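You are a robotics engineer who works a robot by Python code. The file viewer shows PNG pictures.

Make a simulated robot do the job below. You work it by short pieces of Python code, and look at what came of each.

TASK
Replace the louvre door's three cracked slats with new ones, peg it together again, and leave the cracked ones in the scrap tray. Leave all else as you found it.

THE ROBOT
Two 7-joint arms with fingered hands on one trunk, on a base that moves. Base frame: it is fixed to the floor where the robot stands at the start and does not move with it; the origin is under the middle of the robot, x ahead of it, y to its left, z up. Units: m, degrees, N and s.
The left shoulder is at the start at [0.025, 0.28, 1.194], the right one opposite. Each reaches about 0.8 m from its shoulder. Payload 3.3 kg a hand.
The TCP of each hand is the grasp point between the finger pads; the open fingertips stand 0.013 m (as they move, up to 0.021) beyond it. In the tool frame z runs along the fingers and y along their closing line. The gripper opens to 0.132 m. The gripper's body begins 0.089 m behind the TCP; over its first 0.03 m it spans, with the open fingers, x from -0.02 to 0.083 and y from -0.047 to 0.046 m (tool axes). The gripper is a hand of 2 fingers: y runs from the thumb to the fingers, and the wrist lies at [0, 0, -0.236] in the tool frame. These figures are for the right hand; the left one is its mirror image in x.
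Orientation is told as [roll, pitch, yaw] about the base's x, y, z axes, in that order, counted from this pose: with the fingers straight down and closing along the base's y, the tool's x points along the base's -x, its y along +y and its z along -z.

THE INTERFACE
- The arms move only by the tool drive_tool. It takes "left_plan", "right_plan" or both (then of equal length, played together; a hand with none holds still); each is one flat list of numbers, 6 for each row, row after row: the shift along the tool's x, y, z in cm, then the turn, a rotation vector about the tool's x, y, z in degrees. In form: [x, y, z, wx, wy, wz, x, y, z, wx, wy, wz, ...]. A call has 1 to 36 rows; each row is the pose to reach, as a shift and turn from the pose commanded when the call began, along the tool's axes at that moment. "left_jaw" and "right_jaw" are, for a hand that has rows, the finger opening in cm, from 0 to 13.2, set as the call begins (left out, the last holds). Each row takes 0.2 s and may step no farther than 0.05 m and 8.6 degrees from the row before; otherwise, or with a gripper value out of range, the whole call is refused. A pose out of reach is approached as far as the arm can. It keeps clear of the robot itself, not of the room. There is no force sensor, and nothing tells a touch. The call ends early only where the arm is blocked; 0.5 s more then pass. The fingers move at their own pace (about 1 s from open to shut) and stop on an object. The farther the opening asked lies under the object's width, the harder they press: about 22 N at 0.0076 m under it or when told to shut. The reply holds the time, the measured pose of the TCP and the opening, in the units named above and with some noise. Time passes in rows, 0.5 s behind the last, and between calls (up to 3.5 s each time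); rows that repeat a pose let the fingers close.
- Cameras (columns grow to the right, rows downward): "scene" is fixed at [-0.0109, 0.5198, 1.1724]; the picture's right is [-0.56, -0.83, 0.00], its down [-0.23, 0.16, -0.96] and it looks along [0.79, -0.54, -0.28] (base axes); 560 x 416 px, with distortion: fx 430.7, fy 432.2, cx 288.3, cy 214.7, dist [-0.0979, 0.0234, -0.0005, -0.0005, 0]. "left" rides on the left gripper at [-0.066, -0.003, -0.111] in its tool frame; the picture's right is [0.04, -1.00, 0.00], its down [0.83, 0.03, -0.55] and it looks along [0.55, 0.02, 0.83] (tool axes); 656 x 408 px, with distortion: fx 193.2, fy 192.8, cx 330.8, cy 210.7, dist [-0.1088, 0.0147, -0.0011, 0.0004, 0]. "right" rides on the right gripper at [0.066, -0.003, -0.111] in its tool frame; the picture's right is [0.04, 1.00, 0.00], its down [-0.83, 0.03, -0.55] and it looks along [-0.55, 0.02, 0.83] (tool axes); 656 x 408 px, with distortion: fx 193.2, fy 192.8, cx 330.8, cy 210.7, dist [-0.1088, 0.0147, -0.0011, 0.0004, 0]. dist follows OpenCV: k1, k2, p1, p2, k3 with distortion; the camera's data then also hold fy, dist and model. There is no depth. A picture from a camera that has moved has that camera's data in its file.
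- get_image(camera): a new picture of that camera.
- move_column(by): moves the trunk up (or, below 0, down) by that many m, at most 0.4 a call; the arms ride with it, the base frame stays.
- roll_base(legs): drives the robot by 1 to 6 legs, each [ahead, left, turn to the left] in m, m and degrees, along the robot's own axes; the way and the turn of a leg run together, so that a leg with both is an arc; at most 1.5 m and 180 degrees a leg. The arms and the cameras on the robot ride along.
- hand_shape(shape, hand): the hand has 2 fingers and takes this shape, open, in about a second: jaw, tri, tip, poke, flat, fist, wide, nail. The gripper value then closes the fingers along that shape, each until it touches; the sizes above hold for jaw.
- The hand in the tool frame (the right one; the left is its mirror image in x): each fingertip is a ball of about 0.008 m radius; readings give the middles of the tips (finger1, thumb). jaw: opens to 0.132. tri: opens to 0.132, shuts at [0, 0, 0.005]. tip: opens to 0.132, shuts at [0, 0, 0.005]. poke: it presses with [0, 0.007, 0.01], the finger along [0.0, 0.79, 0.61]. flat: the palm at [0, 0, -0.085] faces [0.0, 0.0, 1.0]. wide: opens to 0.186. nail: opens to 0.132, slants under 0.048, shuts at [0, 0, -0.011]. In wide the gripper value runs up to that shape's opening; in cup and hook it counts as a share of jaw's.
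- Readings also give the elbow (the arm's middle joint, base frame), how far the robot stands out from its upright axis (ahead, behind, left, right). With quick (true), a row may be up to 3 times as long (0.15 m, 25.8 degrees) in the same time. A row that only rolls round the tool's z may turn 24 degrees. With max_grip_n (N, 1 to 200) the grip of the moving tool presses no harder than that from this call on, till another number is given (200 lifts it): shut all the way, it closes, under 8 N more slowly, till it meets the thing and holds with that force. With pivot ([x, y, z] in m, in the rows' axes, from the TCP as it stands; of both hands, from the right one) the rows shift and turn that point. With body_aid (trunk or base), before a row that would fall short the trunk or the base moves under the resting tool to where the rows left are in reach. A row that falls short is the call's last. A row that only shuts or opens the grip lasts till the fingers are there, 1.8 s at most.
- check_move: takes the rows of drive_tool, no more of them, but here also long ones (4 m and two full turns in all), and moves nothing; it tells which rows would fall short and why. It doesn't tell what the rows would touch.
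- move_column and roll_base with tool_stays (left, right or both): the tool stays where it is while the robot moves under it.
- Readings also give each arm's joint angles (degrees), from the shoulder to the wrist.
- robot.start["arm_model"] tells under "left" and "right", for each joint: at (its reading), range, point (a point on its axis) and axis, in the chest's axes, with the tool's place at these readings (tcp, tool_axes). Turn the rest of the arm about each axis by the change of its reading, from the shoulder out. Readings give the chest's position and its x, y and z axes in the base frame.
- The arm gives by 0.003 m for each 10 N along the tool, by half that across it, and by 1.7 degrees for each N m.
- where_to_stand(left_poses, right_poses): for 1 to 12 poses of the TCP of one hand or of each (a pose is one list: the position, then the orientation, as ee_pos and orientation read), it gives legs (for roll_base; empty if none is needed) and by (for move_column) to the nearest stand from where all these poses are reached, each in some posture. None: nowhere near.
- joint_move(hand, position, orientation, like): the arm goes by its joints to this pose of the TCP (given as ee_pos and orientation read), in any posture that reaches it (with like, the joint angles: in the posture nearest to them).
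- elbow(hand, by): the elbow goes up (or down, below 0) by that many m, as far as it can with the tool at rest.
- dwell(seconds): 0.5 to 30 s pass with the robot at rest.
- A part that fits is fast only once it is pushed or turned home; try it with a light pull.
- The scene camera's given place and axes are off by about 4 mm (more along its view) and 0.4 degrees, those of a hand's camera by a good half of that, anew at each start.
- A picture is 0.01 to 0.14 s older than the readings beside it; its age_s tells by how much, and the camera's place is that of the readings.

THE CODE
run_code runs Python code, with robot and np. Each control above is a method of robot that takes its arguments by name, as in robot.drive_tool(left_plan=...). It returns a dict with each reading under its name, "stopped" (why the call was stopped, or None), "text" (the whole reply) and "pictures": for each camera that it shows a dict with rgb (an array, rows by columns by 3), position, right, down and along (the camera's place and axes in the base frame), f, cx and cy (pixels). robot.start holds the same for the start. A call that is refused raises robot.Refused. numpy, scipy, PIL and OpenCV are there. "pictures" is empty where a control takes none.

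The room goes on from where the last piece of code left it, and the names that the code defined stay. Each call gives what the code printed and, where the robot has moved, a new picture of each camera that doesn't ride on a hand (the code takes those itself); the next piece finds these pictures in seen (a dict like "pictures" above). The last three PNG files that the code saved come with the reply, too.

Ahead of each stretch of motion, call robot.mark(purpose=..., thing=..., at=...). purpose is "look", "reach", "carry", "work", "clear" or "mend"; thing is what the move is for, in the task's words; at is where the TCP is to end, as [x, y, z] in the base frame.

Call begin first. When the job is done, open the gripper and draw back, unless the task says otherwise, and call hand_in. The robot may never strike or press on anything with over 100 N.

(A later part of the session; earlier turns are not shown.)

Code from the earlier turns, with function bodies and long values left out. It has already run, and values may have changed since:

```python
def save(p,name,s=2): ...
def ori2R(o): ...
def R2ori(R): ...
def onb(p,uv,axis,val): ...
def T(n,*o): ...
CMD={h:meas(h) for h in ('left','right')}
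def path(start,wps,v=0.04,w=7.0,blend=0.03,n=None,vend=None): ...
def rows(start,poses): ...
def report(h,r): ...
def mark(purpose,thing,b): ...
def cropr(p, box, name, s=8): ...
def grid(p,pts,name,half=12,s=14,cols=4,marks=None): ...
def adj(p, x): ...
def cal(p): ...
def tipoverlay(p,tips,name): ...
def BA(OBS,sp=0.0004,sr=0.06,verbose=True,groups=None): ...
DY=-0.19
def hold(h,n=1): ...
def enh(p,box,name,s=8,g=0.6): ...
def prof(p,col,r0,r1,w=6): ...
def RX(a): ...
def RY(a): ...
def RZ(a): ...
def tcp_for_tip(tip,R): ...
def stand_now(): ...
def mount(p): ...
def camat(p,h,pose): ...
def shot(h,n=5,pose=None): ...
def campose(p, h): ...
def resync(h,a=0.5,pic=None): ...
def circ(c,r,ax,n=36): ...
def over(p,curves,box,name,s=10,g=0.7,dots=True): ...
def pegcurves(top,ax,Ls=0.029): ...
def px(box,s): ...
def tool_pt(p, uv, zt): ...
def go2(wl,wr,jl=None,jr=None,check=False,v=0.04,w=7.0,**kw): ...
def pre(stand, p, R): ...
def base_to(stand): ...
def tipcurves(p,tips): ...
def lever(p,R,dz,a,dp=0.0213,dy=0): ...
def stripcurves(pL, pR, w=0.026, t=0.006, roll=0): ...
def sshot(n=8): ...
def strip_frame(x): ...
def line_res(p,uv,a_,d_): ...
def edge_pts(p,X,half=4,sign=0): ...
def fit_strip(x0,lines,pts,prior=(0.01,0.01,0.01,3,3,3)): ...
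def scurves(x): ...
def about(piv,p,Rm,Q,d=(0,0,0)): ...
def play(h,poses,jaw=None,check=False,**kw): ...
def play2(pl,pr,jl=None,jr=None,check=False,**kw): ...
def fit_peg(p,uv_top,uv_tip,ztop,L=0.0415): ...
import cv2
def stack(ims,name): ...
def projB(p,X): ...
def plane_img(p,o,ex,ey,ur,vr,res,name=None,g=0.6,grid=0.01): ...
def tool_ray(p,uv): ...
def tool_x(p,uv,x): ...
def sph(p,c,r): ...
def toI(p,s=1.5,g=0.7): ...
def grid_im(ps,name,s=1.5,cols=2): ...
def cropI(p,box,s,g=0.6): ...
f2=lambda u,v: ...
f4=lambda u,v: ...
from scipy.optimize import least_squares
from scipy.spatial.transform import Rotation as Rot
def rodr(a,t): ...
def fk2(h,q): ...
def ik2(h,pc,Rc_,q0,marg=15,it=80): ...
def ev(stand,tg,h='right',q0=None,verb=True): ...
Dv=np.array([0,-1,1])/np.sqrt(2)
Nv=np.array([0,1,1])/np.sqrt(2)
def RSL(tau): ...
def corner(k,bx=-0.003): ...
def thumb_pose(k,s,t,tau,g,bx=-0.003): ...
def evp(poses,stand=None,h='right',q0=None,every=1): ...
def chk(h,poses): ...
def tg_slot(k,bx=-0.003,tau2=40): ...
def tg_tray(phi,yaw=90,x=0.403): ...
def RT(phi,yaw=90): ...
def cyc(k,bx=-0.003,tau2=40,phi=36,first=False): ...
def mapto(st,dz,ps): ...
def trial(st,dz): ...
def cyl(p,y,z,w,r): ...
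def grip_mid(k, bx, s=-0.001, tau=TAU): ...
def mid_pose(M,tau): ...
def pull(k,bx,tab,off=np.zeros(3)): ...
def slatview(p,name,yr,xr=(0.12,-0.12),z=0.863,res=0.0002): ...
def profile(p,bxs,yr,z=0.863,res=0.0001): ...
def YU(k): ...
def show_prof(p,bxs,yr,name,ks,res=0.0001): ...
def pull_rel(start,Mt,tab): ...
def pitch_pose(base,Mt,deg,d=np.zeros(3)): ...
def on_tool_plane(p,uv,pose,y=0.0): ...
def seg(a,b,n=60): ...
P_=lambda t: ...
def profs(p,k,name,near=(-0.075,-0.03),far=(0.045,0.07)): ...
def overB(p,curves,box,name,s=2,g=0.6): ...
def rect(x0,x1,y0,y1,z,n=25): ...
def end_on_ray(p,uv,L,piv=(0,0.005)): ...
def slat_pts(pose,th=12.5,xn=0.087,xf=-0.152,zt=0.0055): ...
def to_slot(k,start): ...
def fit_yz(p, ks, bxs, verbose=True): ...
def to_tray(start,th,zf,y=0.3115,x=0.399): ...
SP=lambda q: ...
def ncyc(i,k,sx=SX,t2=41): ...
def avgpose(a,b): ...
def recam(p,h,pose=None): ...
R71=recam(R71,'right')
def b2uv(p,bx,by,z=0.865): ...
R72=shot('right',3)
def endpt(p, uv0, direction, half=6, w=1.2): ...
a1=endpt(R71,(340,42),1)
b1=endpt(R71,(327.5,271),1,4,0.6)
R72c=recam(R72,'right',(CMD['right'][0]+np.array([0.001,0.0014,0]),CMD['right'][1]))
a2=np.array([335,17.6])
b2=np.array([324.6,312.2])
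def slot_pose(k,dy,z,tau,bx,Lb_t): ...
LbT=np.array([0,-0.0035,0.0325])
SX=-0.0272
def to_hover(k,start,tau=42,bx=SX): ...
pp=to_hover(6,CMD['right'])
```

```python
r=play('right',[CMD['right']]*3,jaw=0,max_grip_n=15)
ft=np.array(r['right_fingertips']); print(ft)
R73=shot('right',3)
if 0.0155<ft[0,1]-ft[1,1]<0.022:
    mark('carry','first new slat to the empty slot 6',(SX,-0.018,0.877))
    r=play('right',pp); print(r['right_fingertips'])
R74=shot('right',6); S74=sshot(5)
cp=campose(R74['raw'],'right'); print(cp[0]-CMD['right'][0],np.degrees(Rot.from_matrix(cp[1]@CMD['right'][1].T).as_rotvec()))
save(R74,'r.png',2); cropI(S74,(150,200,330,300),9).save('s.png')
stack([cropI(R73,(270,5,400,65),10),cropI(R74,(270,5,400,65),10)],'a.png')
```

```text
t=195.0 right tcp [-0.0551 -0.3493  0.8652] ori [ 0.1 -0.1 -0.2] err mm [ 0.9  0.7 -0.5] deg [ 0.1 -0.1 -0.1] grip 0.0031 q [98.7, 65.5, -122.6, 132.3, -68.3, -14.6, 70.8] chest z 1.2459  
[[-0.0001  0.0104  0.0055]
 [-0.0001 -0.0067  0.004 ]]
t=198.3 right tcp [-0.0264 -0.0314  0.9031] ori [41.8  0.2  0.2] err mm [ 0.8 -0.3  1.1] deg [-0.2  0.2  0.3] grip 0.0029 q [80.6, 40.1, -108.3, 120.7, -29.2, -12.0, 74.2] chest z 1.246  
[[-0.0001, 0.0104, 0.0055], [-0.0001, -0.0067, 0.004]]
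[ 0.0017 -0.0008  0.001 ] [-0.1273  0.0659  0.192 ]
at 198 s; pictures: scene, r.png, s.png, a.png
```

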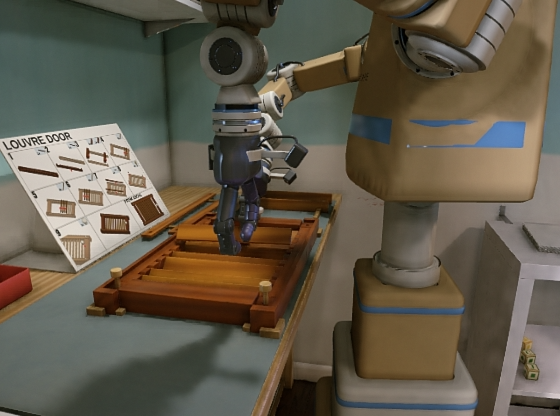

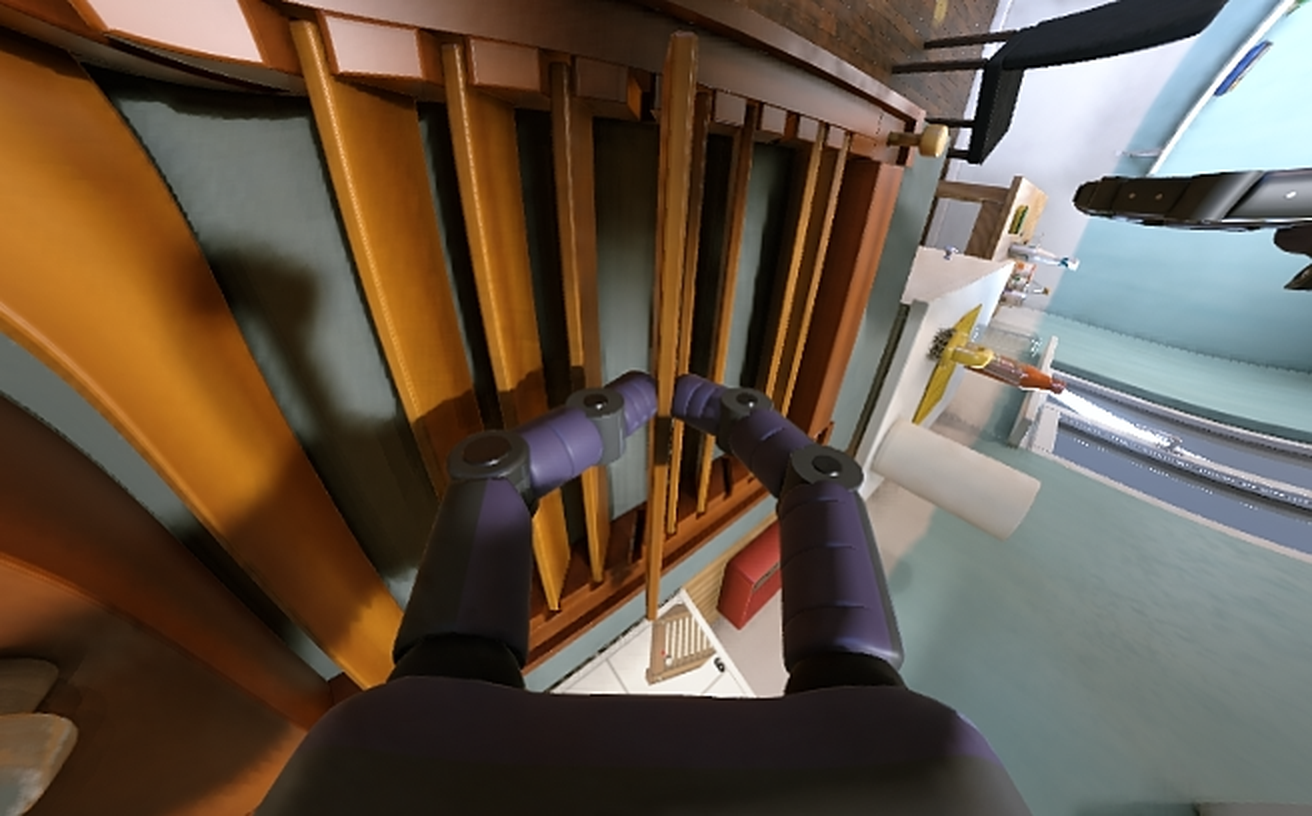

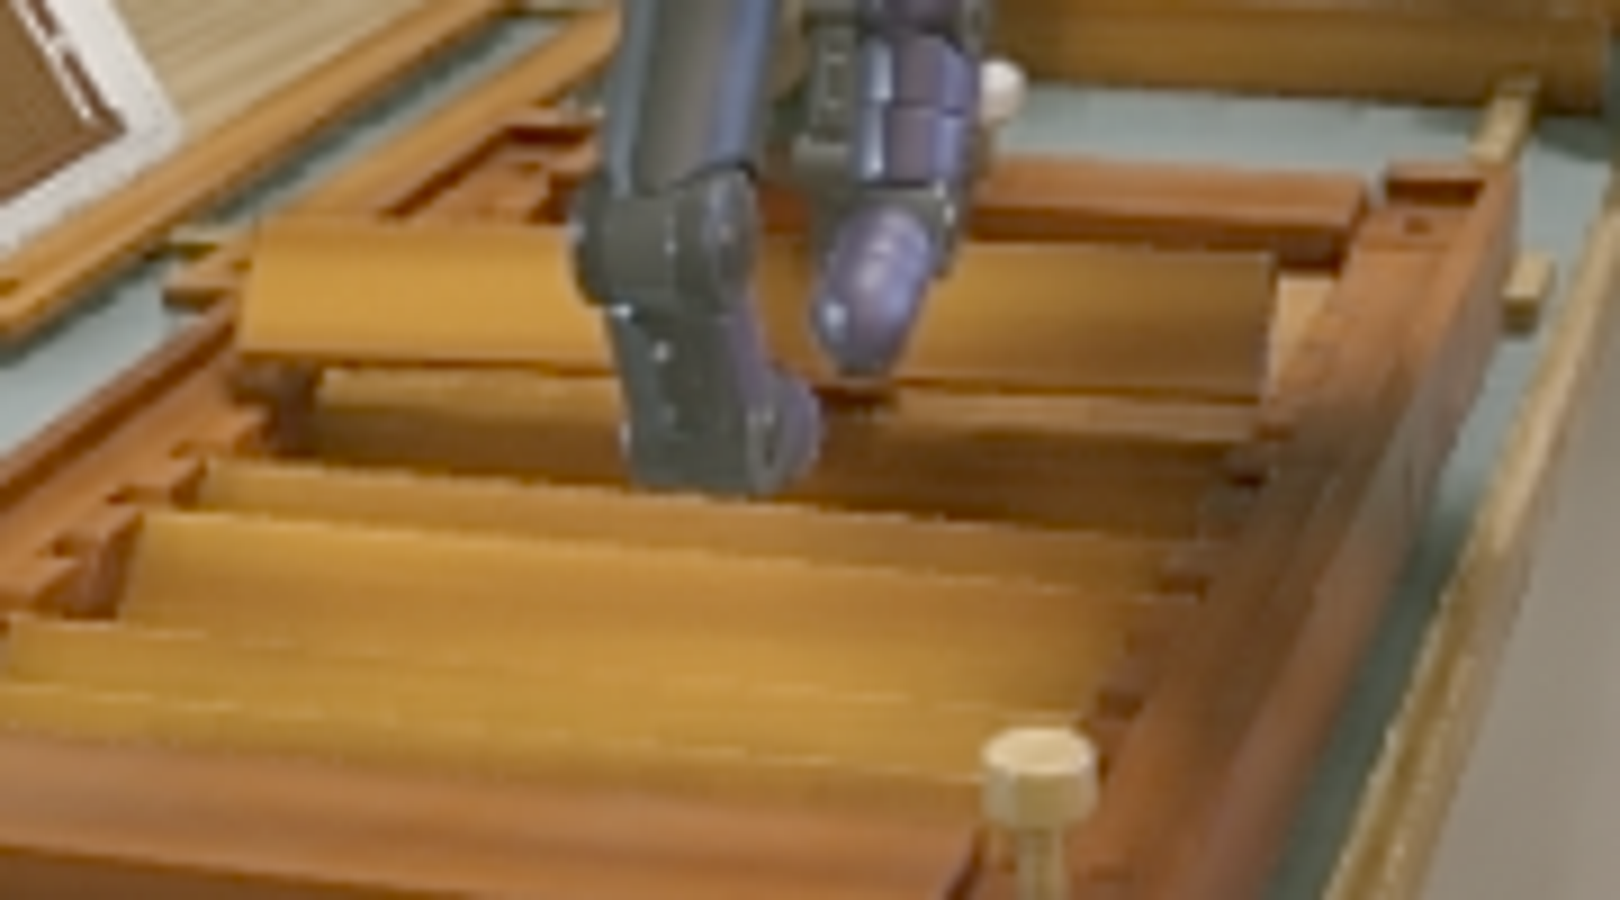

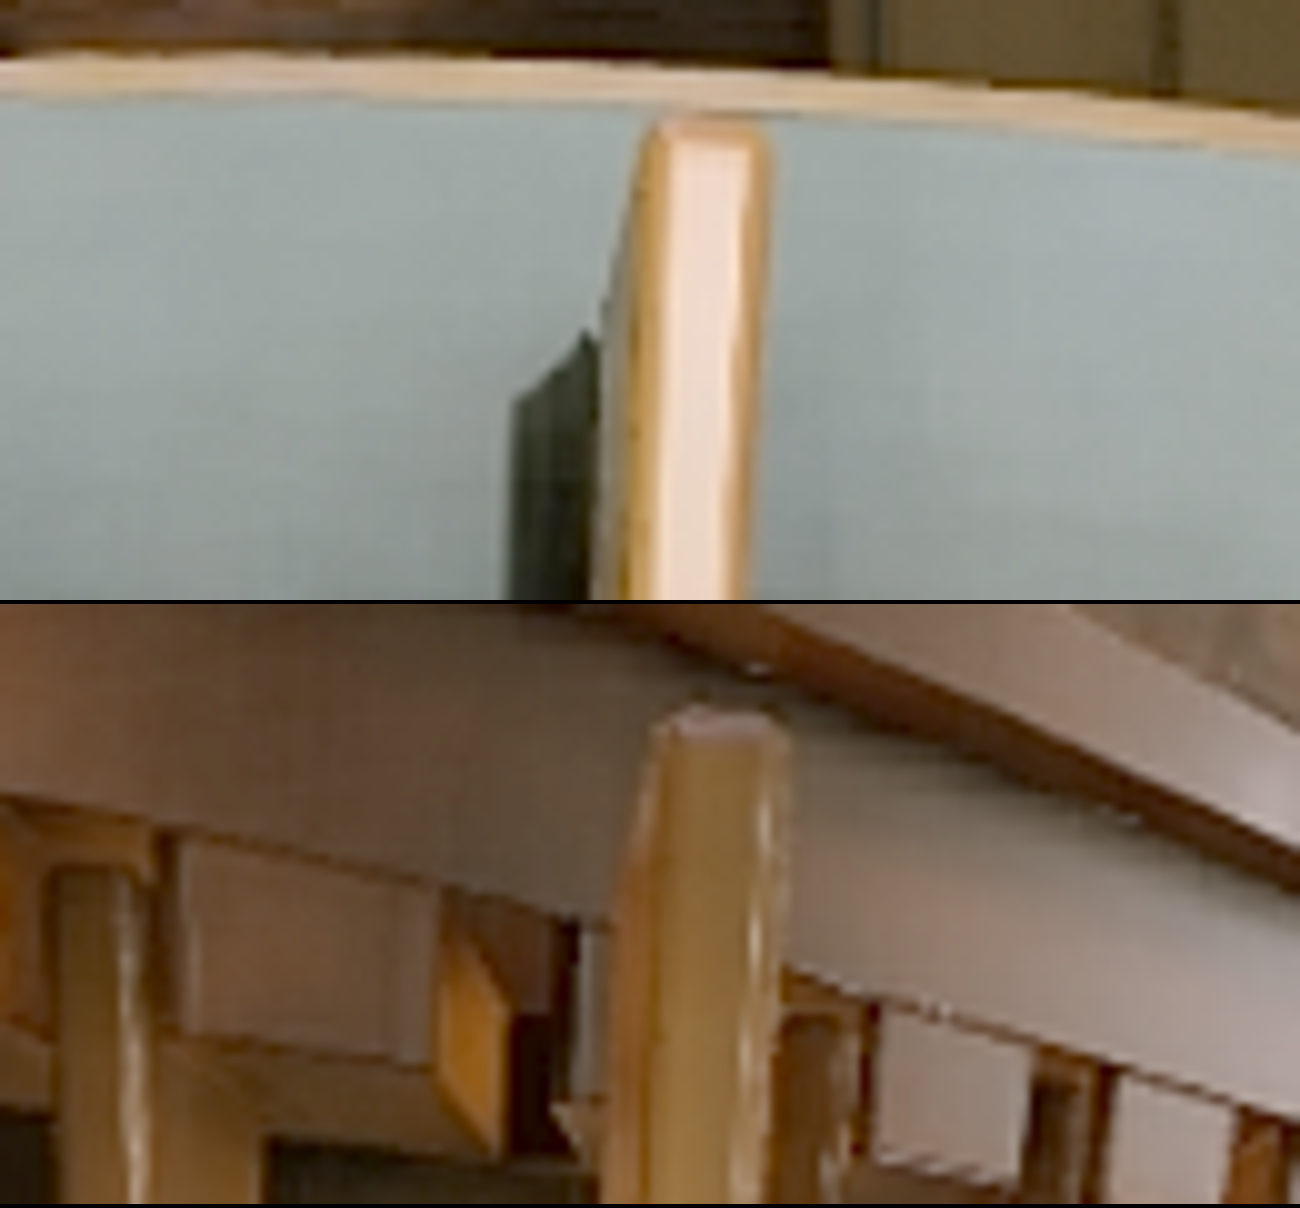

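```python
SLW=0.033; SLL=0.2385
def slat_frame(x,pose):
    # x: near-end x, y, z of top-edge middle at the pinch; roll, pitch, yaw (deg) in tool axes
    p,R=pose; Rs=R@RZ(x[5])@RY(x[4])@RX(x[3]); return p+R@np.array([0,x[1],x[2]]),Rs
def slat_pt(x,pose,end,side,depth):
    o,Rs=slat_frame(x,pose); return o+Rs@np.array([x[0]-SLL*end,0.0025*side,SLW*depth])
def slat_curves(x,pose,n=80):
    P=lambda e,s,d: slat_pt(x,pose,e,s,d)
    return [seg(P(0,s,d),P(1,s,d),n) for s in (-1,1) for d in (0,1)]+[seg(P(e,s,0),P(e,s,1),10) for e in (0,1) for s in (-1,1)]+[seg(P(e,-1,d),P(e,1,d),5) for e in (0,1) for d in (0,1)]
def door_curves(k,dx=0,dy=0):
    cs=[]
    for bx in (-0.1232,-0.1132,0.1067,0.1168): cs.append(seg(np.array([bx+dx,YU(k)-0.07+dy,0.8645]),np.array([bx+dx,YU(k)+0.07+dy,0.8645]),70))
    for kk in (k-1,k,k+1):
        for y in (YU(kk)-0.00854,YU(kk)+0.0025):
            for a,b in ((-0.1232,-0.1132),(0.1067,0.1168)): cs.append(seg(np.array([a+dx,y+dy+np.radians(DY)*a,0.8645]),np.array([b+dx,y+dy+np.radians(DY)*a,0.8645]),6))
    return cs
fit_yz(R74,[9,8,7,5,4,2,1],np.arange(-0.10,-0.06,0.002)); fit_yz(R74,[9,8,7],np.arange(0.06,0.085,0.002))
pose74=(CMD['right'][0]+np.array([0.001,-0.0005,0.001]),RZ(0.25)@CMD['right'][1])
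R74c=recam(R74,'right',pose74)
x0=np.array([0.095,0.002,-0.0005,5,0,0.])
stack([overB(R74c,slat_curves(x0,pose74)+door_curves(6),(260,5,400,75),None,12),overB(R74c,slat_curves(x0,pose74)+door_curves(6),(260,245,400,320),None,12)],'a.png')
overB(S74,slat_curves(x0,pose74)+door_curves(6),(160,210,310,270),'s.png',12)
```

```text
offs [-2.2 -2.5 -2.8 -1.8 -2.2 -3.  -2.3] res [ 0.1 -0.1 -0.4  0.6  0.2 -0.5  0.2] dy,dz mm [2.33 0.07]
offs [ 3.1 -3.  -3.1] res [ 1. -2.  1.] dy,dz mm [-3.05 12.84]
at 198 s; pictures: a.png, s.png
```

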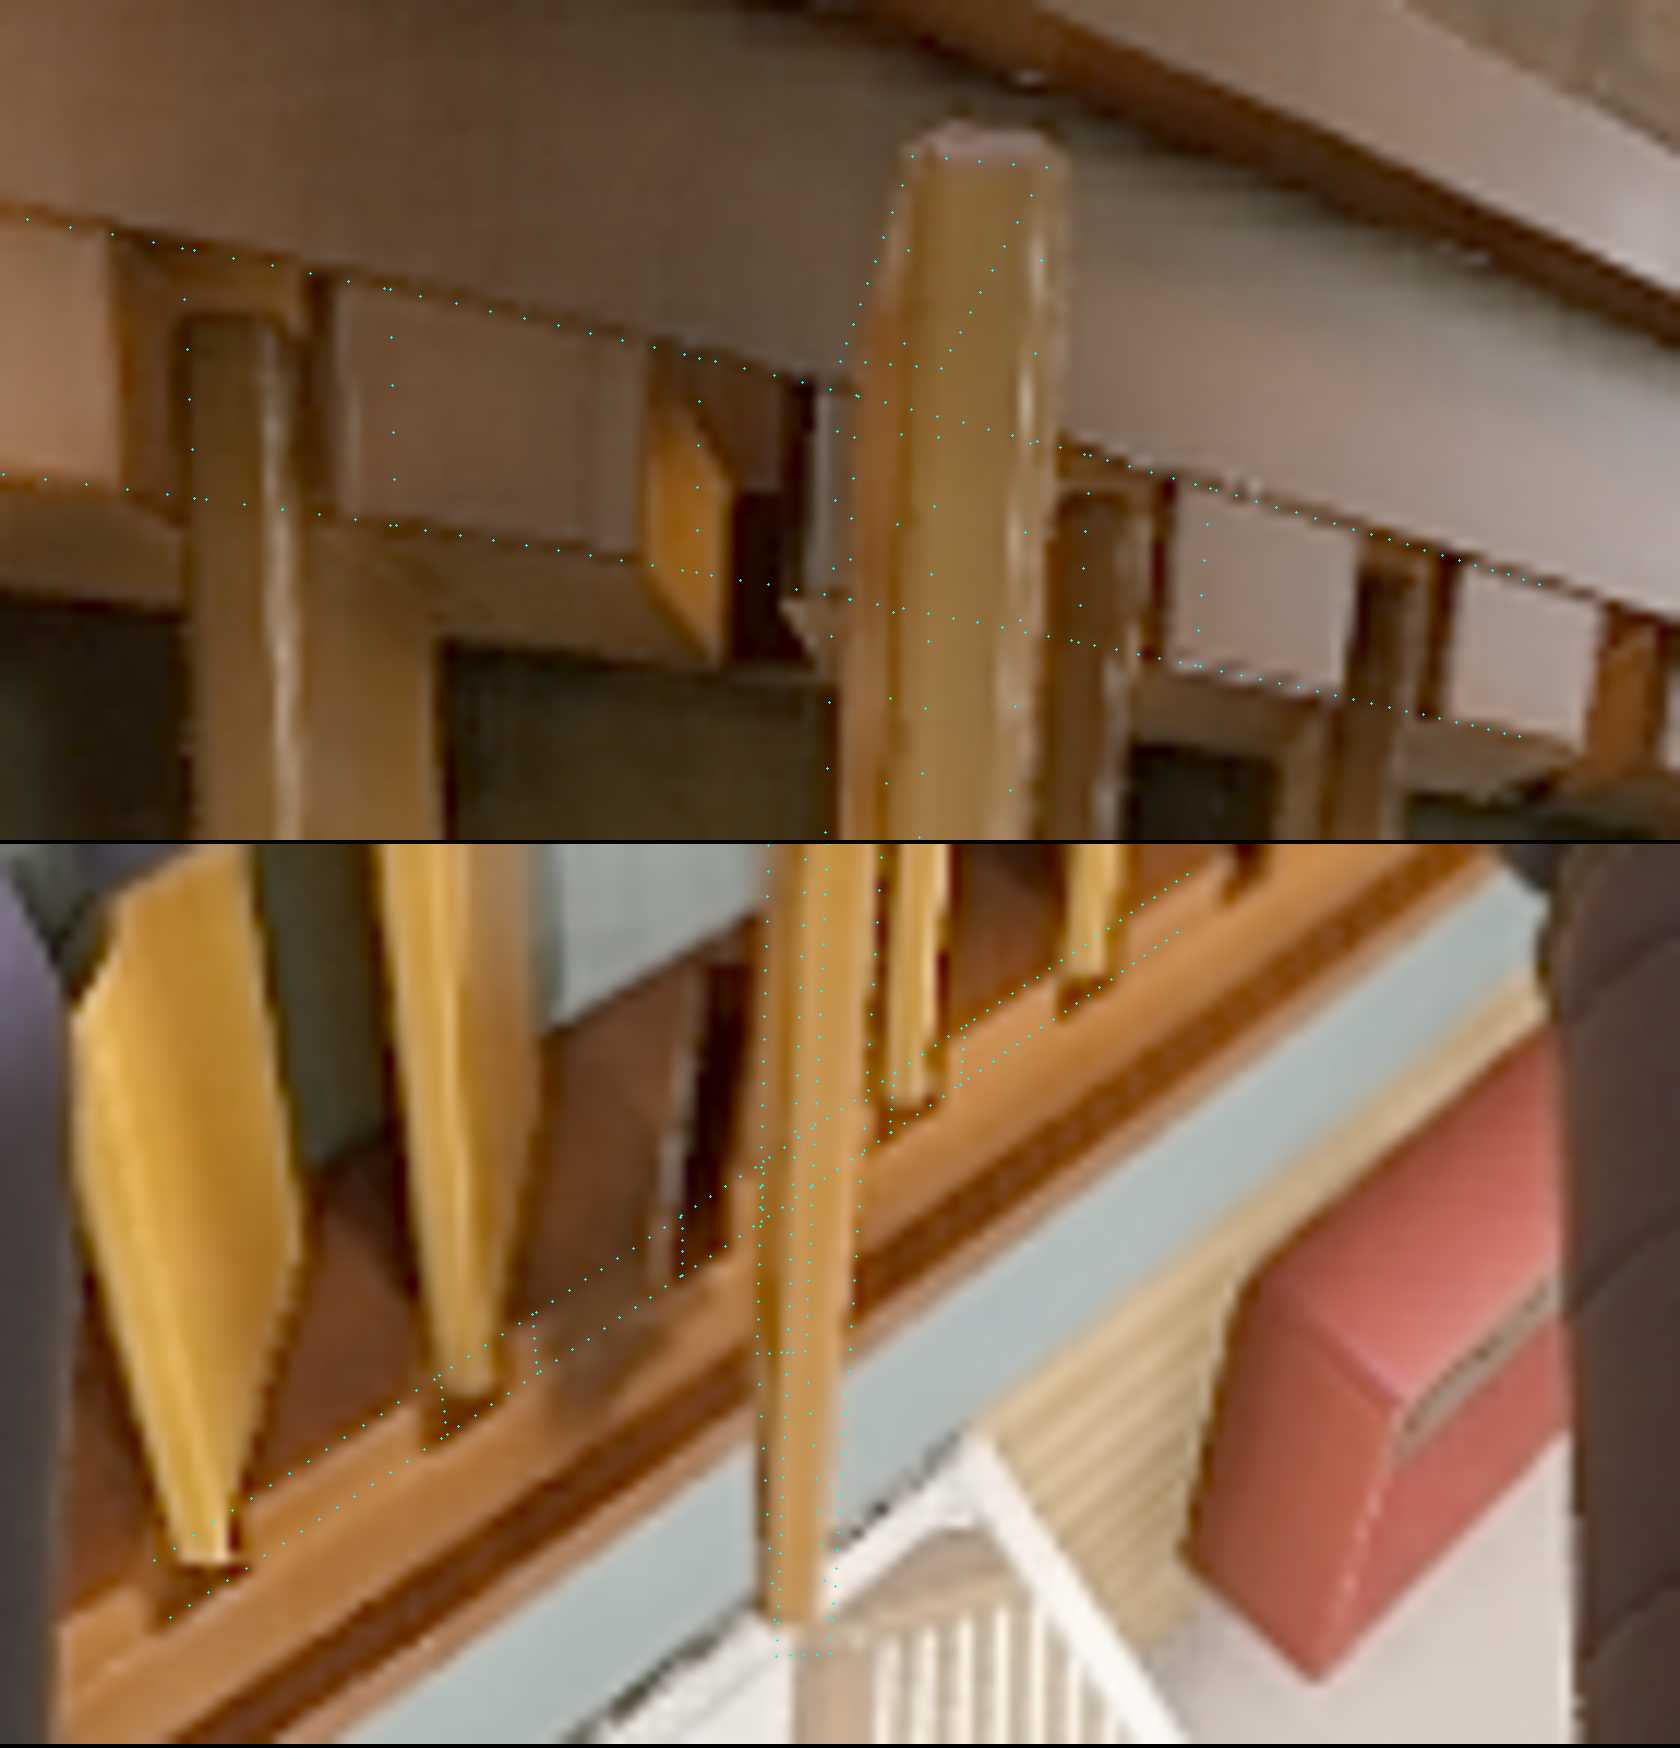

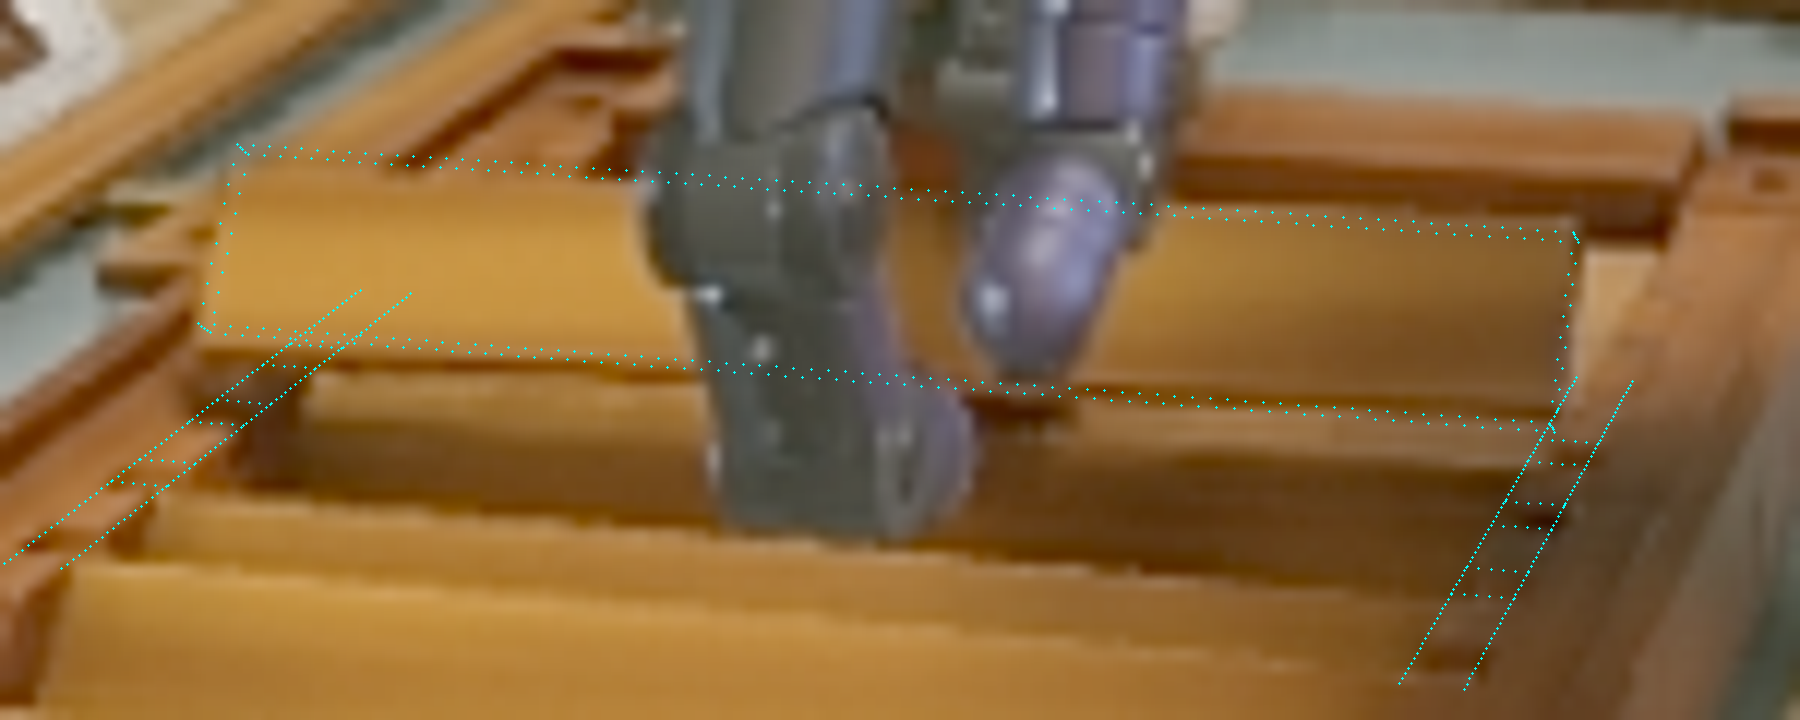

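```python
def line_dist(p,a,b,uv):
    c=projB(p,seg(a,b,200)); i=np.argmin(np.linalg.norm(c-uv,axis=1)); i=min(max(i,1),198); t=c[i+1]-c[i-1]; t/=np.linalg.norm(t); d=uv-c[i]; return t[0]*d[1]-t[1]*d[0]
def fit_slat(pose,pts,lines,x0,prior=(0.002,0.003,0.002,5,3,3)):
    def f(x):
        r=[]
        for p,(e,s,d),uv,w in pts: r+=list(w*(projB(p,slat_pt(x,pose,e,s,d))[0]-uv))
        for p,(s,d),uv,w in lines: r.append(w*line_dist(p,slat_pt(x,pose,-0.1,s,d),slat_pt(x,pose,1.1,s,d),uv))
        return np.r_[r,0.4*(x-x0)/np.array(prior)]
    s=least_squares(f,x0,x_scale=np.array(prior)); print('x',np.round(s.x[:3]*1000,1),np.round(s.x[3:],2),'res',np.round(s.fun[:-6],1)); return s.x
g1=px((260,5,400,75),12); g2=lambda u,v: px((260,245,400,320),12)(u,v-844); gs=px((160,210,310,270),12)
pts=[(R74c,(0,0,0),g1(987,125),1),(R74c,(1,0,0),g2(790,1622),1),(R74c,(0,-1,1),g1(868,325),0.4),
     (S74,(1,1,0),gs(232,172),0.5),(S74,(1,1,1),gs(203,347),0.5),(S74,(0,1,0),gs(1584,228),0.5),(S74,(0,1,1),gs(1570,415),0.5)]
lines=[(R74c,(1,0),g1(1068,200),1),(R74c,(-1,0),g1(902,170),1),(R74c,(-1,1),g1(850,600),1),(R74c,(-1,1),g1(840,800),1),(R74c,(1,0),g1(1033,800),1),
       (R74c,(-1,1),g2(762,900),1),(R74c,(1,0),g2(885,900),1),(R74c,(1,0),g2(838,1400),1),(R74c,(-1,0),g2(760,1550),1)]
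xs=fit_slat(pose74,pts,lines,x0)
for e in (0,1):
    print('end',e,'Lb',np.round(slat_pt(xs,pose74,e,-1,1),4),'top',np.round(slat_pt(xs,pose74,e,0,0),4))
print('slot6 lower edge near',onb(R74c,g1(642,450),2,0.8645),'upper tip',onb(R74c,g1(815,480),2,0.8645),'end wall',onb(R74c,g1(560,325),2,0.8645),onb(R74c,g1(1280,505),2,0.8645))
print('slot7 lower edge near',onb(R74c,g1(115,350),2,0.8645),'slat7 end',onb(R74c,g1(230,315),2,0.862),'slat5 end',onb(R74c,g1(1095,490),2,0.862))
print('far: slot7 corner',onb(R74c,g2(428,1445),2,0.8645),'slot8 corner',onb(R74c,g2(160,1628),2,0.8645),'slot5 corner',onb(R74c,g2(875,1140),2,0.8645),'slat7 end',onb(R74c,g2(470,1398),2,0.862),'slat5 end',onb(R74c,g2(912,1103),2,0.862))
```

```text
x [95.5  1.8 -0.8] [4.05 1.37 0.33] res [ 0.5  0.   0.3 -0.1 -0.3 -0.2  0.3 -0.4 -0.  -0.2 -0.3 -0.5 -0.5 -0.3 -0.9  1.7 -0.1  0.  -1.3  0.4 -1.1 -0.2  0.8]
end 0 Lb [-0.1225 -0.0137  0.8793] top [-0.1217 -0.032   0.9069]
end 1 Lb [ 0.1159 -0.0107  0.8742] top [ 0.1167 -0.029   0.9017]
slot6 lower edge near [-0.1184 -0.0154  0.8645] upper tip [-0.1187 -0.0034  0.8645] end wall [-0.1233 -0.0206  0.8645] [-0.1234  0.0364  0.8645]
slot7 lower edge near [-0.1187 -0.0453  0.8645] slat7 end [-0.1215 -0.0379  0.862 ] slat5 end [-0.1221  0.0216  0.862 ]
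far: slot7 corner [ 0.1164 -0.0446  0.8645] slot8 corner [ 0.1173 -0.0747  0.8645] slot5 corner [0.1162 0.0153 0.8645] slat7 end [ 0.1176 -0.038   0.862 ] slat5 end [0.1184 0.0235 0.862 ]
at 198 s; pictures: none, as the robot has not moved
```

```python
def hand_for(xs,near_x,y_at,z_at,sig,pitch,yaw):
    # hand pose that puts the slat (tilt sig, pitch in its plane, yaw) with its lower bottom edge at (y_at,z_at) at mid length, near bottom corner at near_x
    Rs=RZ(yaw)@ori2R((sig,0,0))@RY(pitch); R=Rs@(RZ(xs[5])@RY(xs[4])@RX(xs[3])).T
    pose=(np.zeros(3),R); n=slat_pt(xs,pose,0,-1,1); m=slat_pt(xs,pose,0.5,-1,1)
    return np.array([near_x-n[0],y_at-m[1],z_at-m[2]]),R
CMD['right']=pose74
YL=-0.0150; NX=-0.1224; YAW=0.15
A=[hand_for(xs,NX,YL+0.002,0.869,39.5,0.8,YAW),hand_for(xs,NX,YL+0.0035,0.8635,40,0.7,YAW),hand_for(xs,NX,YL+0.0055,0.860,40,0.7,YAW)]
for q_ in A: print(np.round(q_[0],4),np.round(R2ori(q_[1]),1),np.round(slat_pt(xs,q_,0,-1,1),4),np.round(slat_pt(xs,q_,1,-1,1),4))
r=play('right',A)
R75=shot('right',5); S75=sshot(5)
cp=campose(R75['raw'],'right'); print(cp[0]-CMD['right'][0],np.degrees(Rot.from_matrix(cp[1]@CMD['right'][1].T).as_rotvec()))
def ins_view(p,S,xs,pose,k,dy,n1='a.png',n2='s.png'):
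    cs=slat_curves(xs,pose,40)+door_curves(k,0,dy)
    stack([overB(p,cs,(260,5,400,75),None,12),overB(p,cs,(260,255,400,330),None,12)],n1)
    if S is not None:
        uv=projB(S,[(0.12,YU(k),0.88),(-0.125,YU(k),0.87)]); b=(int(uv[0,0])-20,int(uv[0,1])-25,int(uv[1,0])+20,int(uv[1,1])+20)
        overB(S,cs,b,n2,11)
ins_view(R75,S75,xs,CMD['right'],6,-0.003)
```

```text
[-0.0264 -0.0331  0.8945] [43.5 -0.6 -0. ] [-0.1224 -0.0144  0.8703] [ 0.1161 -0.0116  0.8677]
[-0.0265 -0.0318  0.8888] [44.1 -0.7 -0.1] [-0.1224 -0.0127  0.8646] [ 0.1161 -0.0103  0.8624]
[-0.0265 -0.0298  0.8853] [44.1 -0.7 -0.1] [-0.1224 -0.0107  0.8611] [ 0.1161 -0.0083  0.8589]
t=199.2 right tcp [-0.0267 -0.0299  0.8841] ori [43.8 -0.6 -0.4] err mm [-0.2 -0.1 -1.2] deg [-0.2  0.1 -0.2] grip 0.0029 q [76.0, 40.8, -108.9, 118.8, -24.5, -13.1, 68.4] chest z 1.2459  
[-0.0021  0.001  -0.0001] [-0.2441  0.0379 -0.3059]
at 199 s; pictures: scene, a.png, s.png
```

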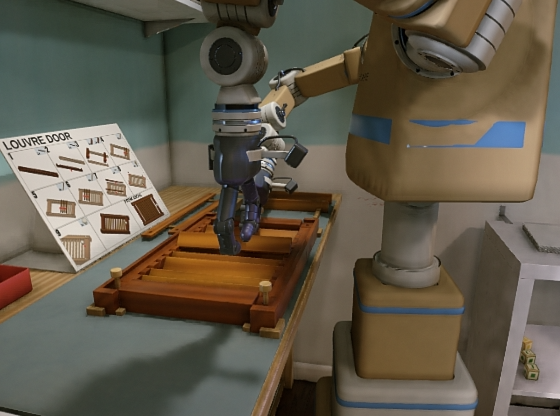

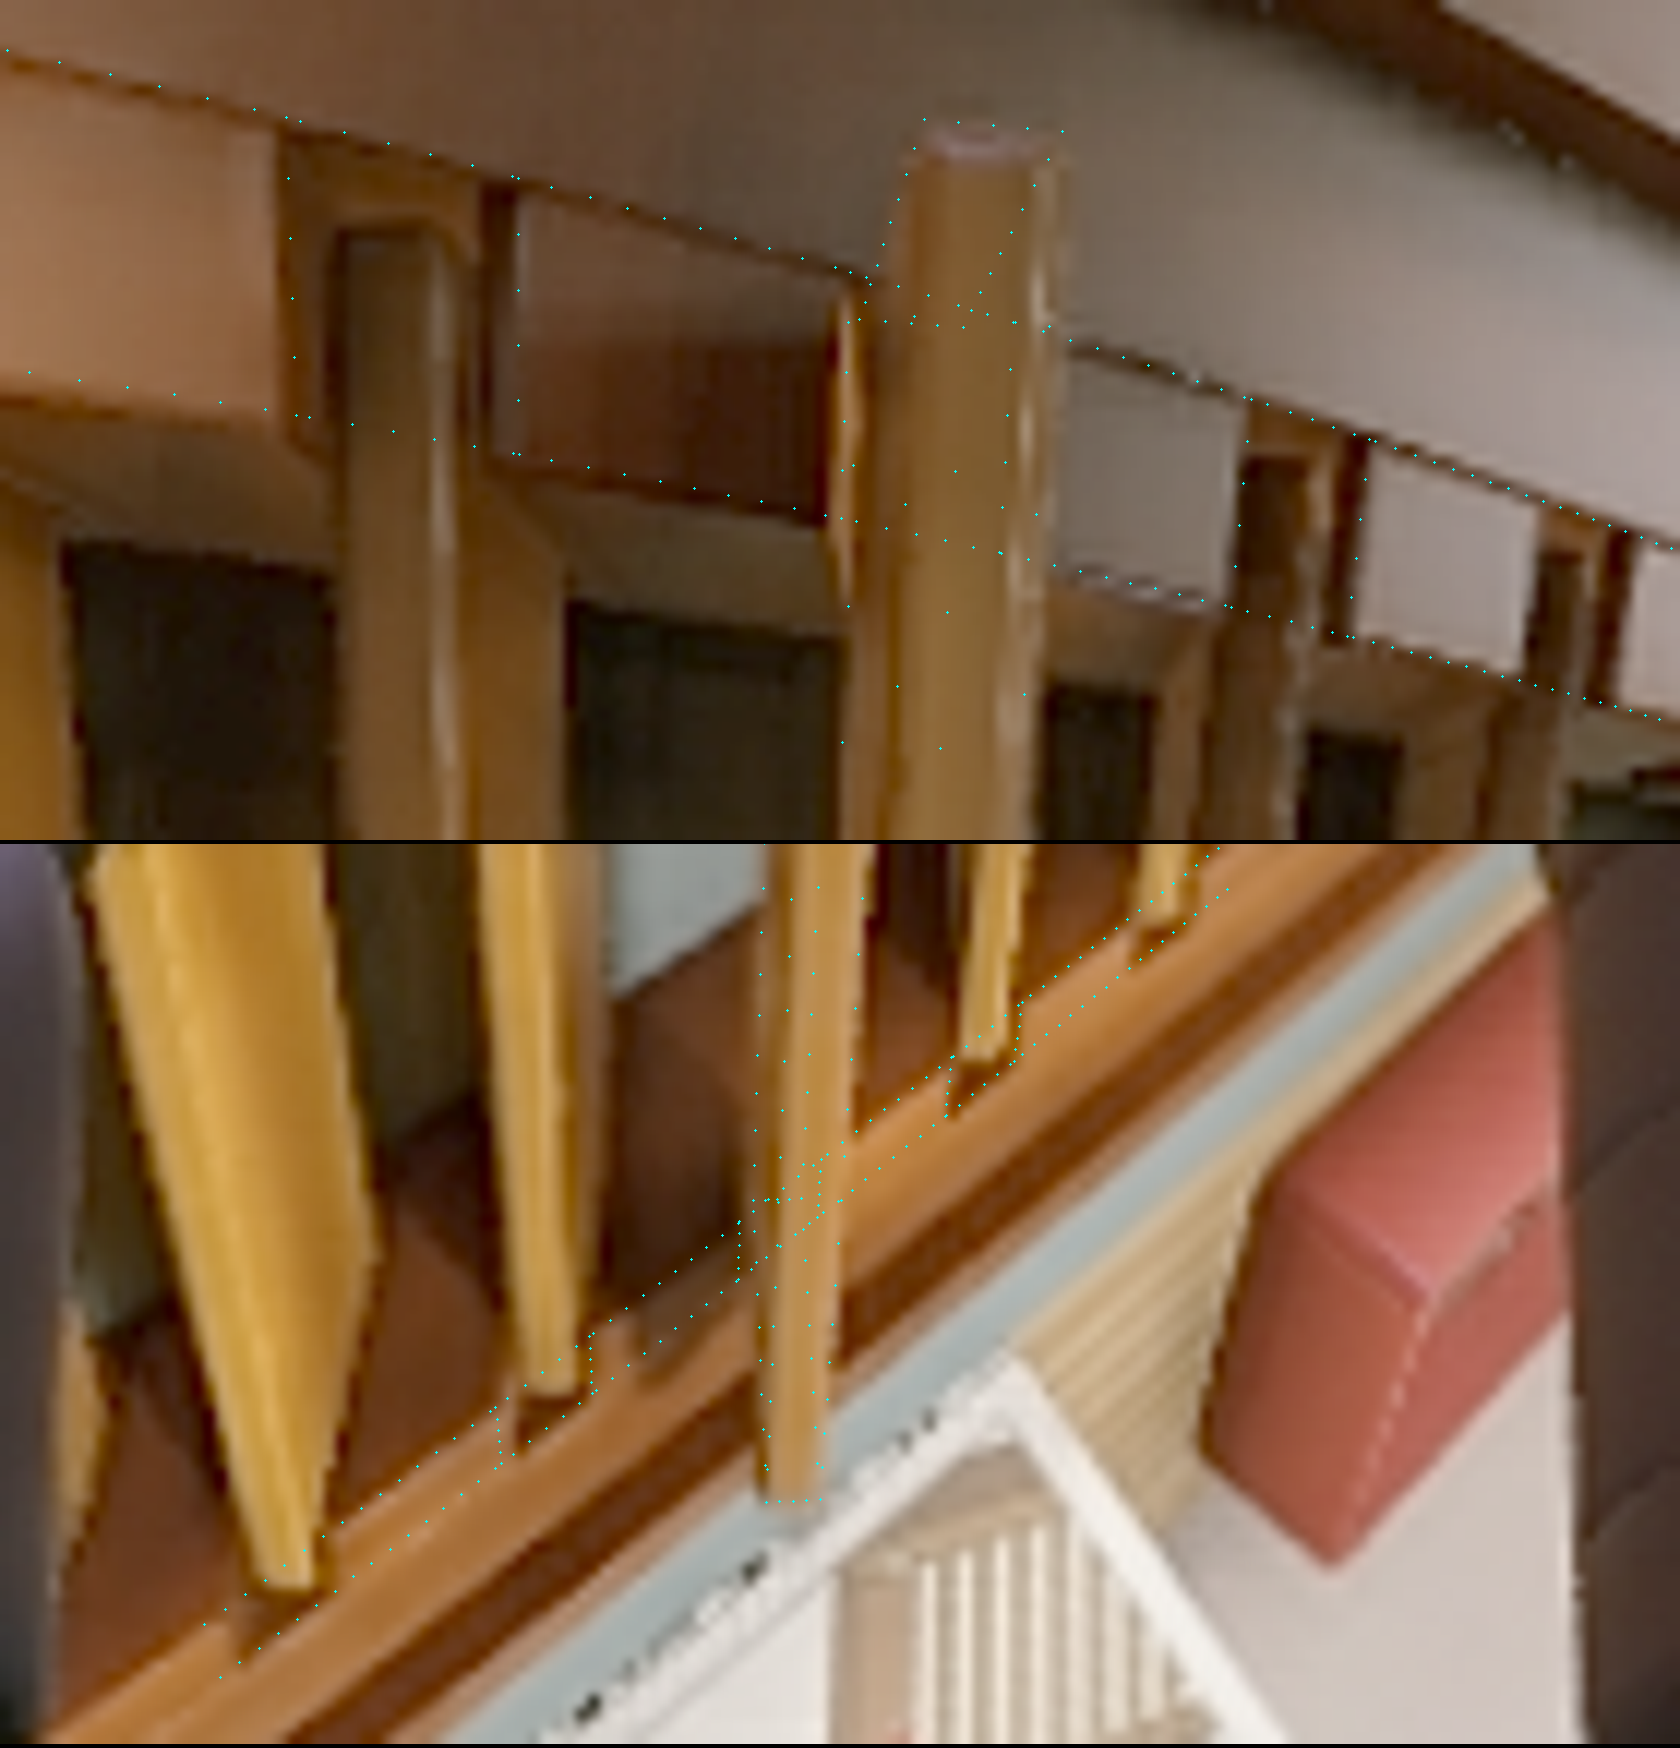

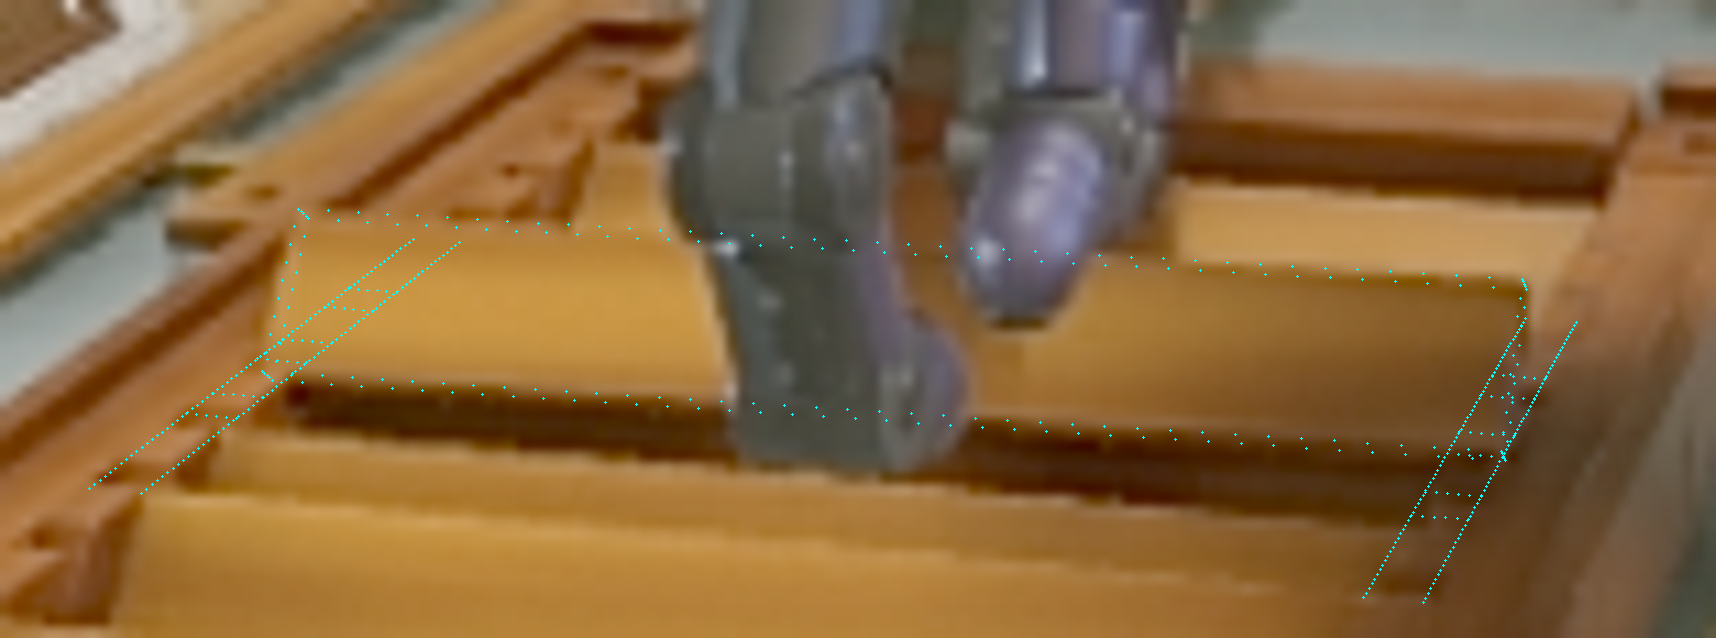

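```python
def lb(s,t,YL): # lower bottom edge at s,t in slot coordinates (s=7.1 mm is the mouth's lower edge)
    v=np.array([0,YL,0.8645])+(s-0.0071)*Dv+t*Nv; return v[1],v[2]
A=[hand_for(xs,NX,*lb(s,t,YL),sg,0.6,YAW) for s,t,sg in ((-0.005,0.0006,40),(-0.009,0.0005,40),(-0.013,0.0004,39.5))]
mark('carry','first new slat into slot 6',A[-1][0])
r=play('right',A)
R76=shot('right',5); S76=sshot(5); print(r['right_fingertips'])
cp=campose(R76['raw'],'right'); print(cp[0]-CMD['right'][0],np.degrees(Rot.from_matrix(cp[1]@CMD['right'][1].T).as_rotvec()))
ins_view(R76,S76,xs,CMD['right'],6,-0.003); save(R76,'r.png',2)
```

```text
t=200.1 right tcp [-0.0267 -0.0217  0.876 ] ori [43.8 -0.8 -0.5] err mm [-0.2 -1.2  0. ] deg [ 0.2 -0.  -0.3] grip 0.0037 q [75.8, 38.6, -110.3, 117.0, -22.9, -13.5, 68.3] chest z 1.2462  
[[0.0006, 0.0084, 0.0042], [-0.0001, -0.0067, 0.004]]
[-0.0006 -0.0012  0.0024] [ 0.3547  0.09   -0.2856]
at 200 s; pictures: scene, a.png, s.png, r.png
```

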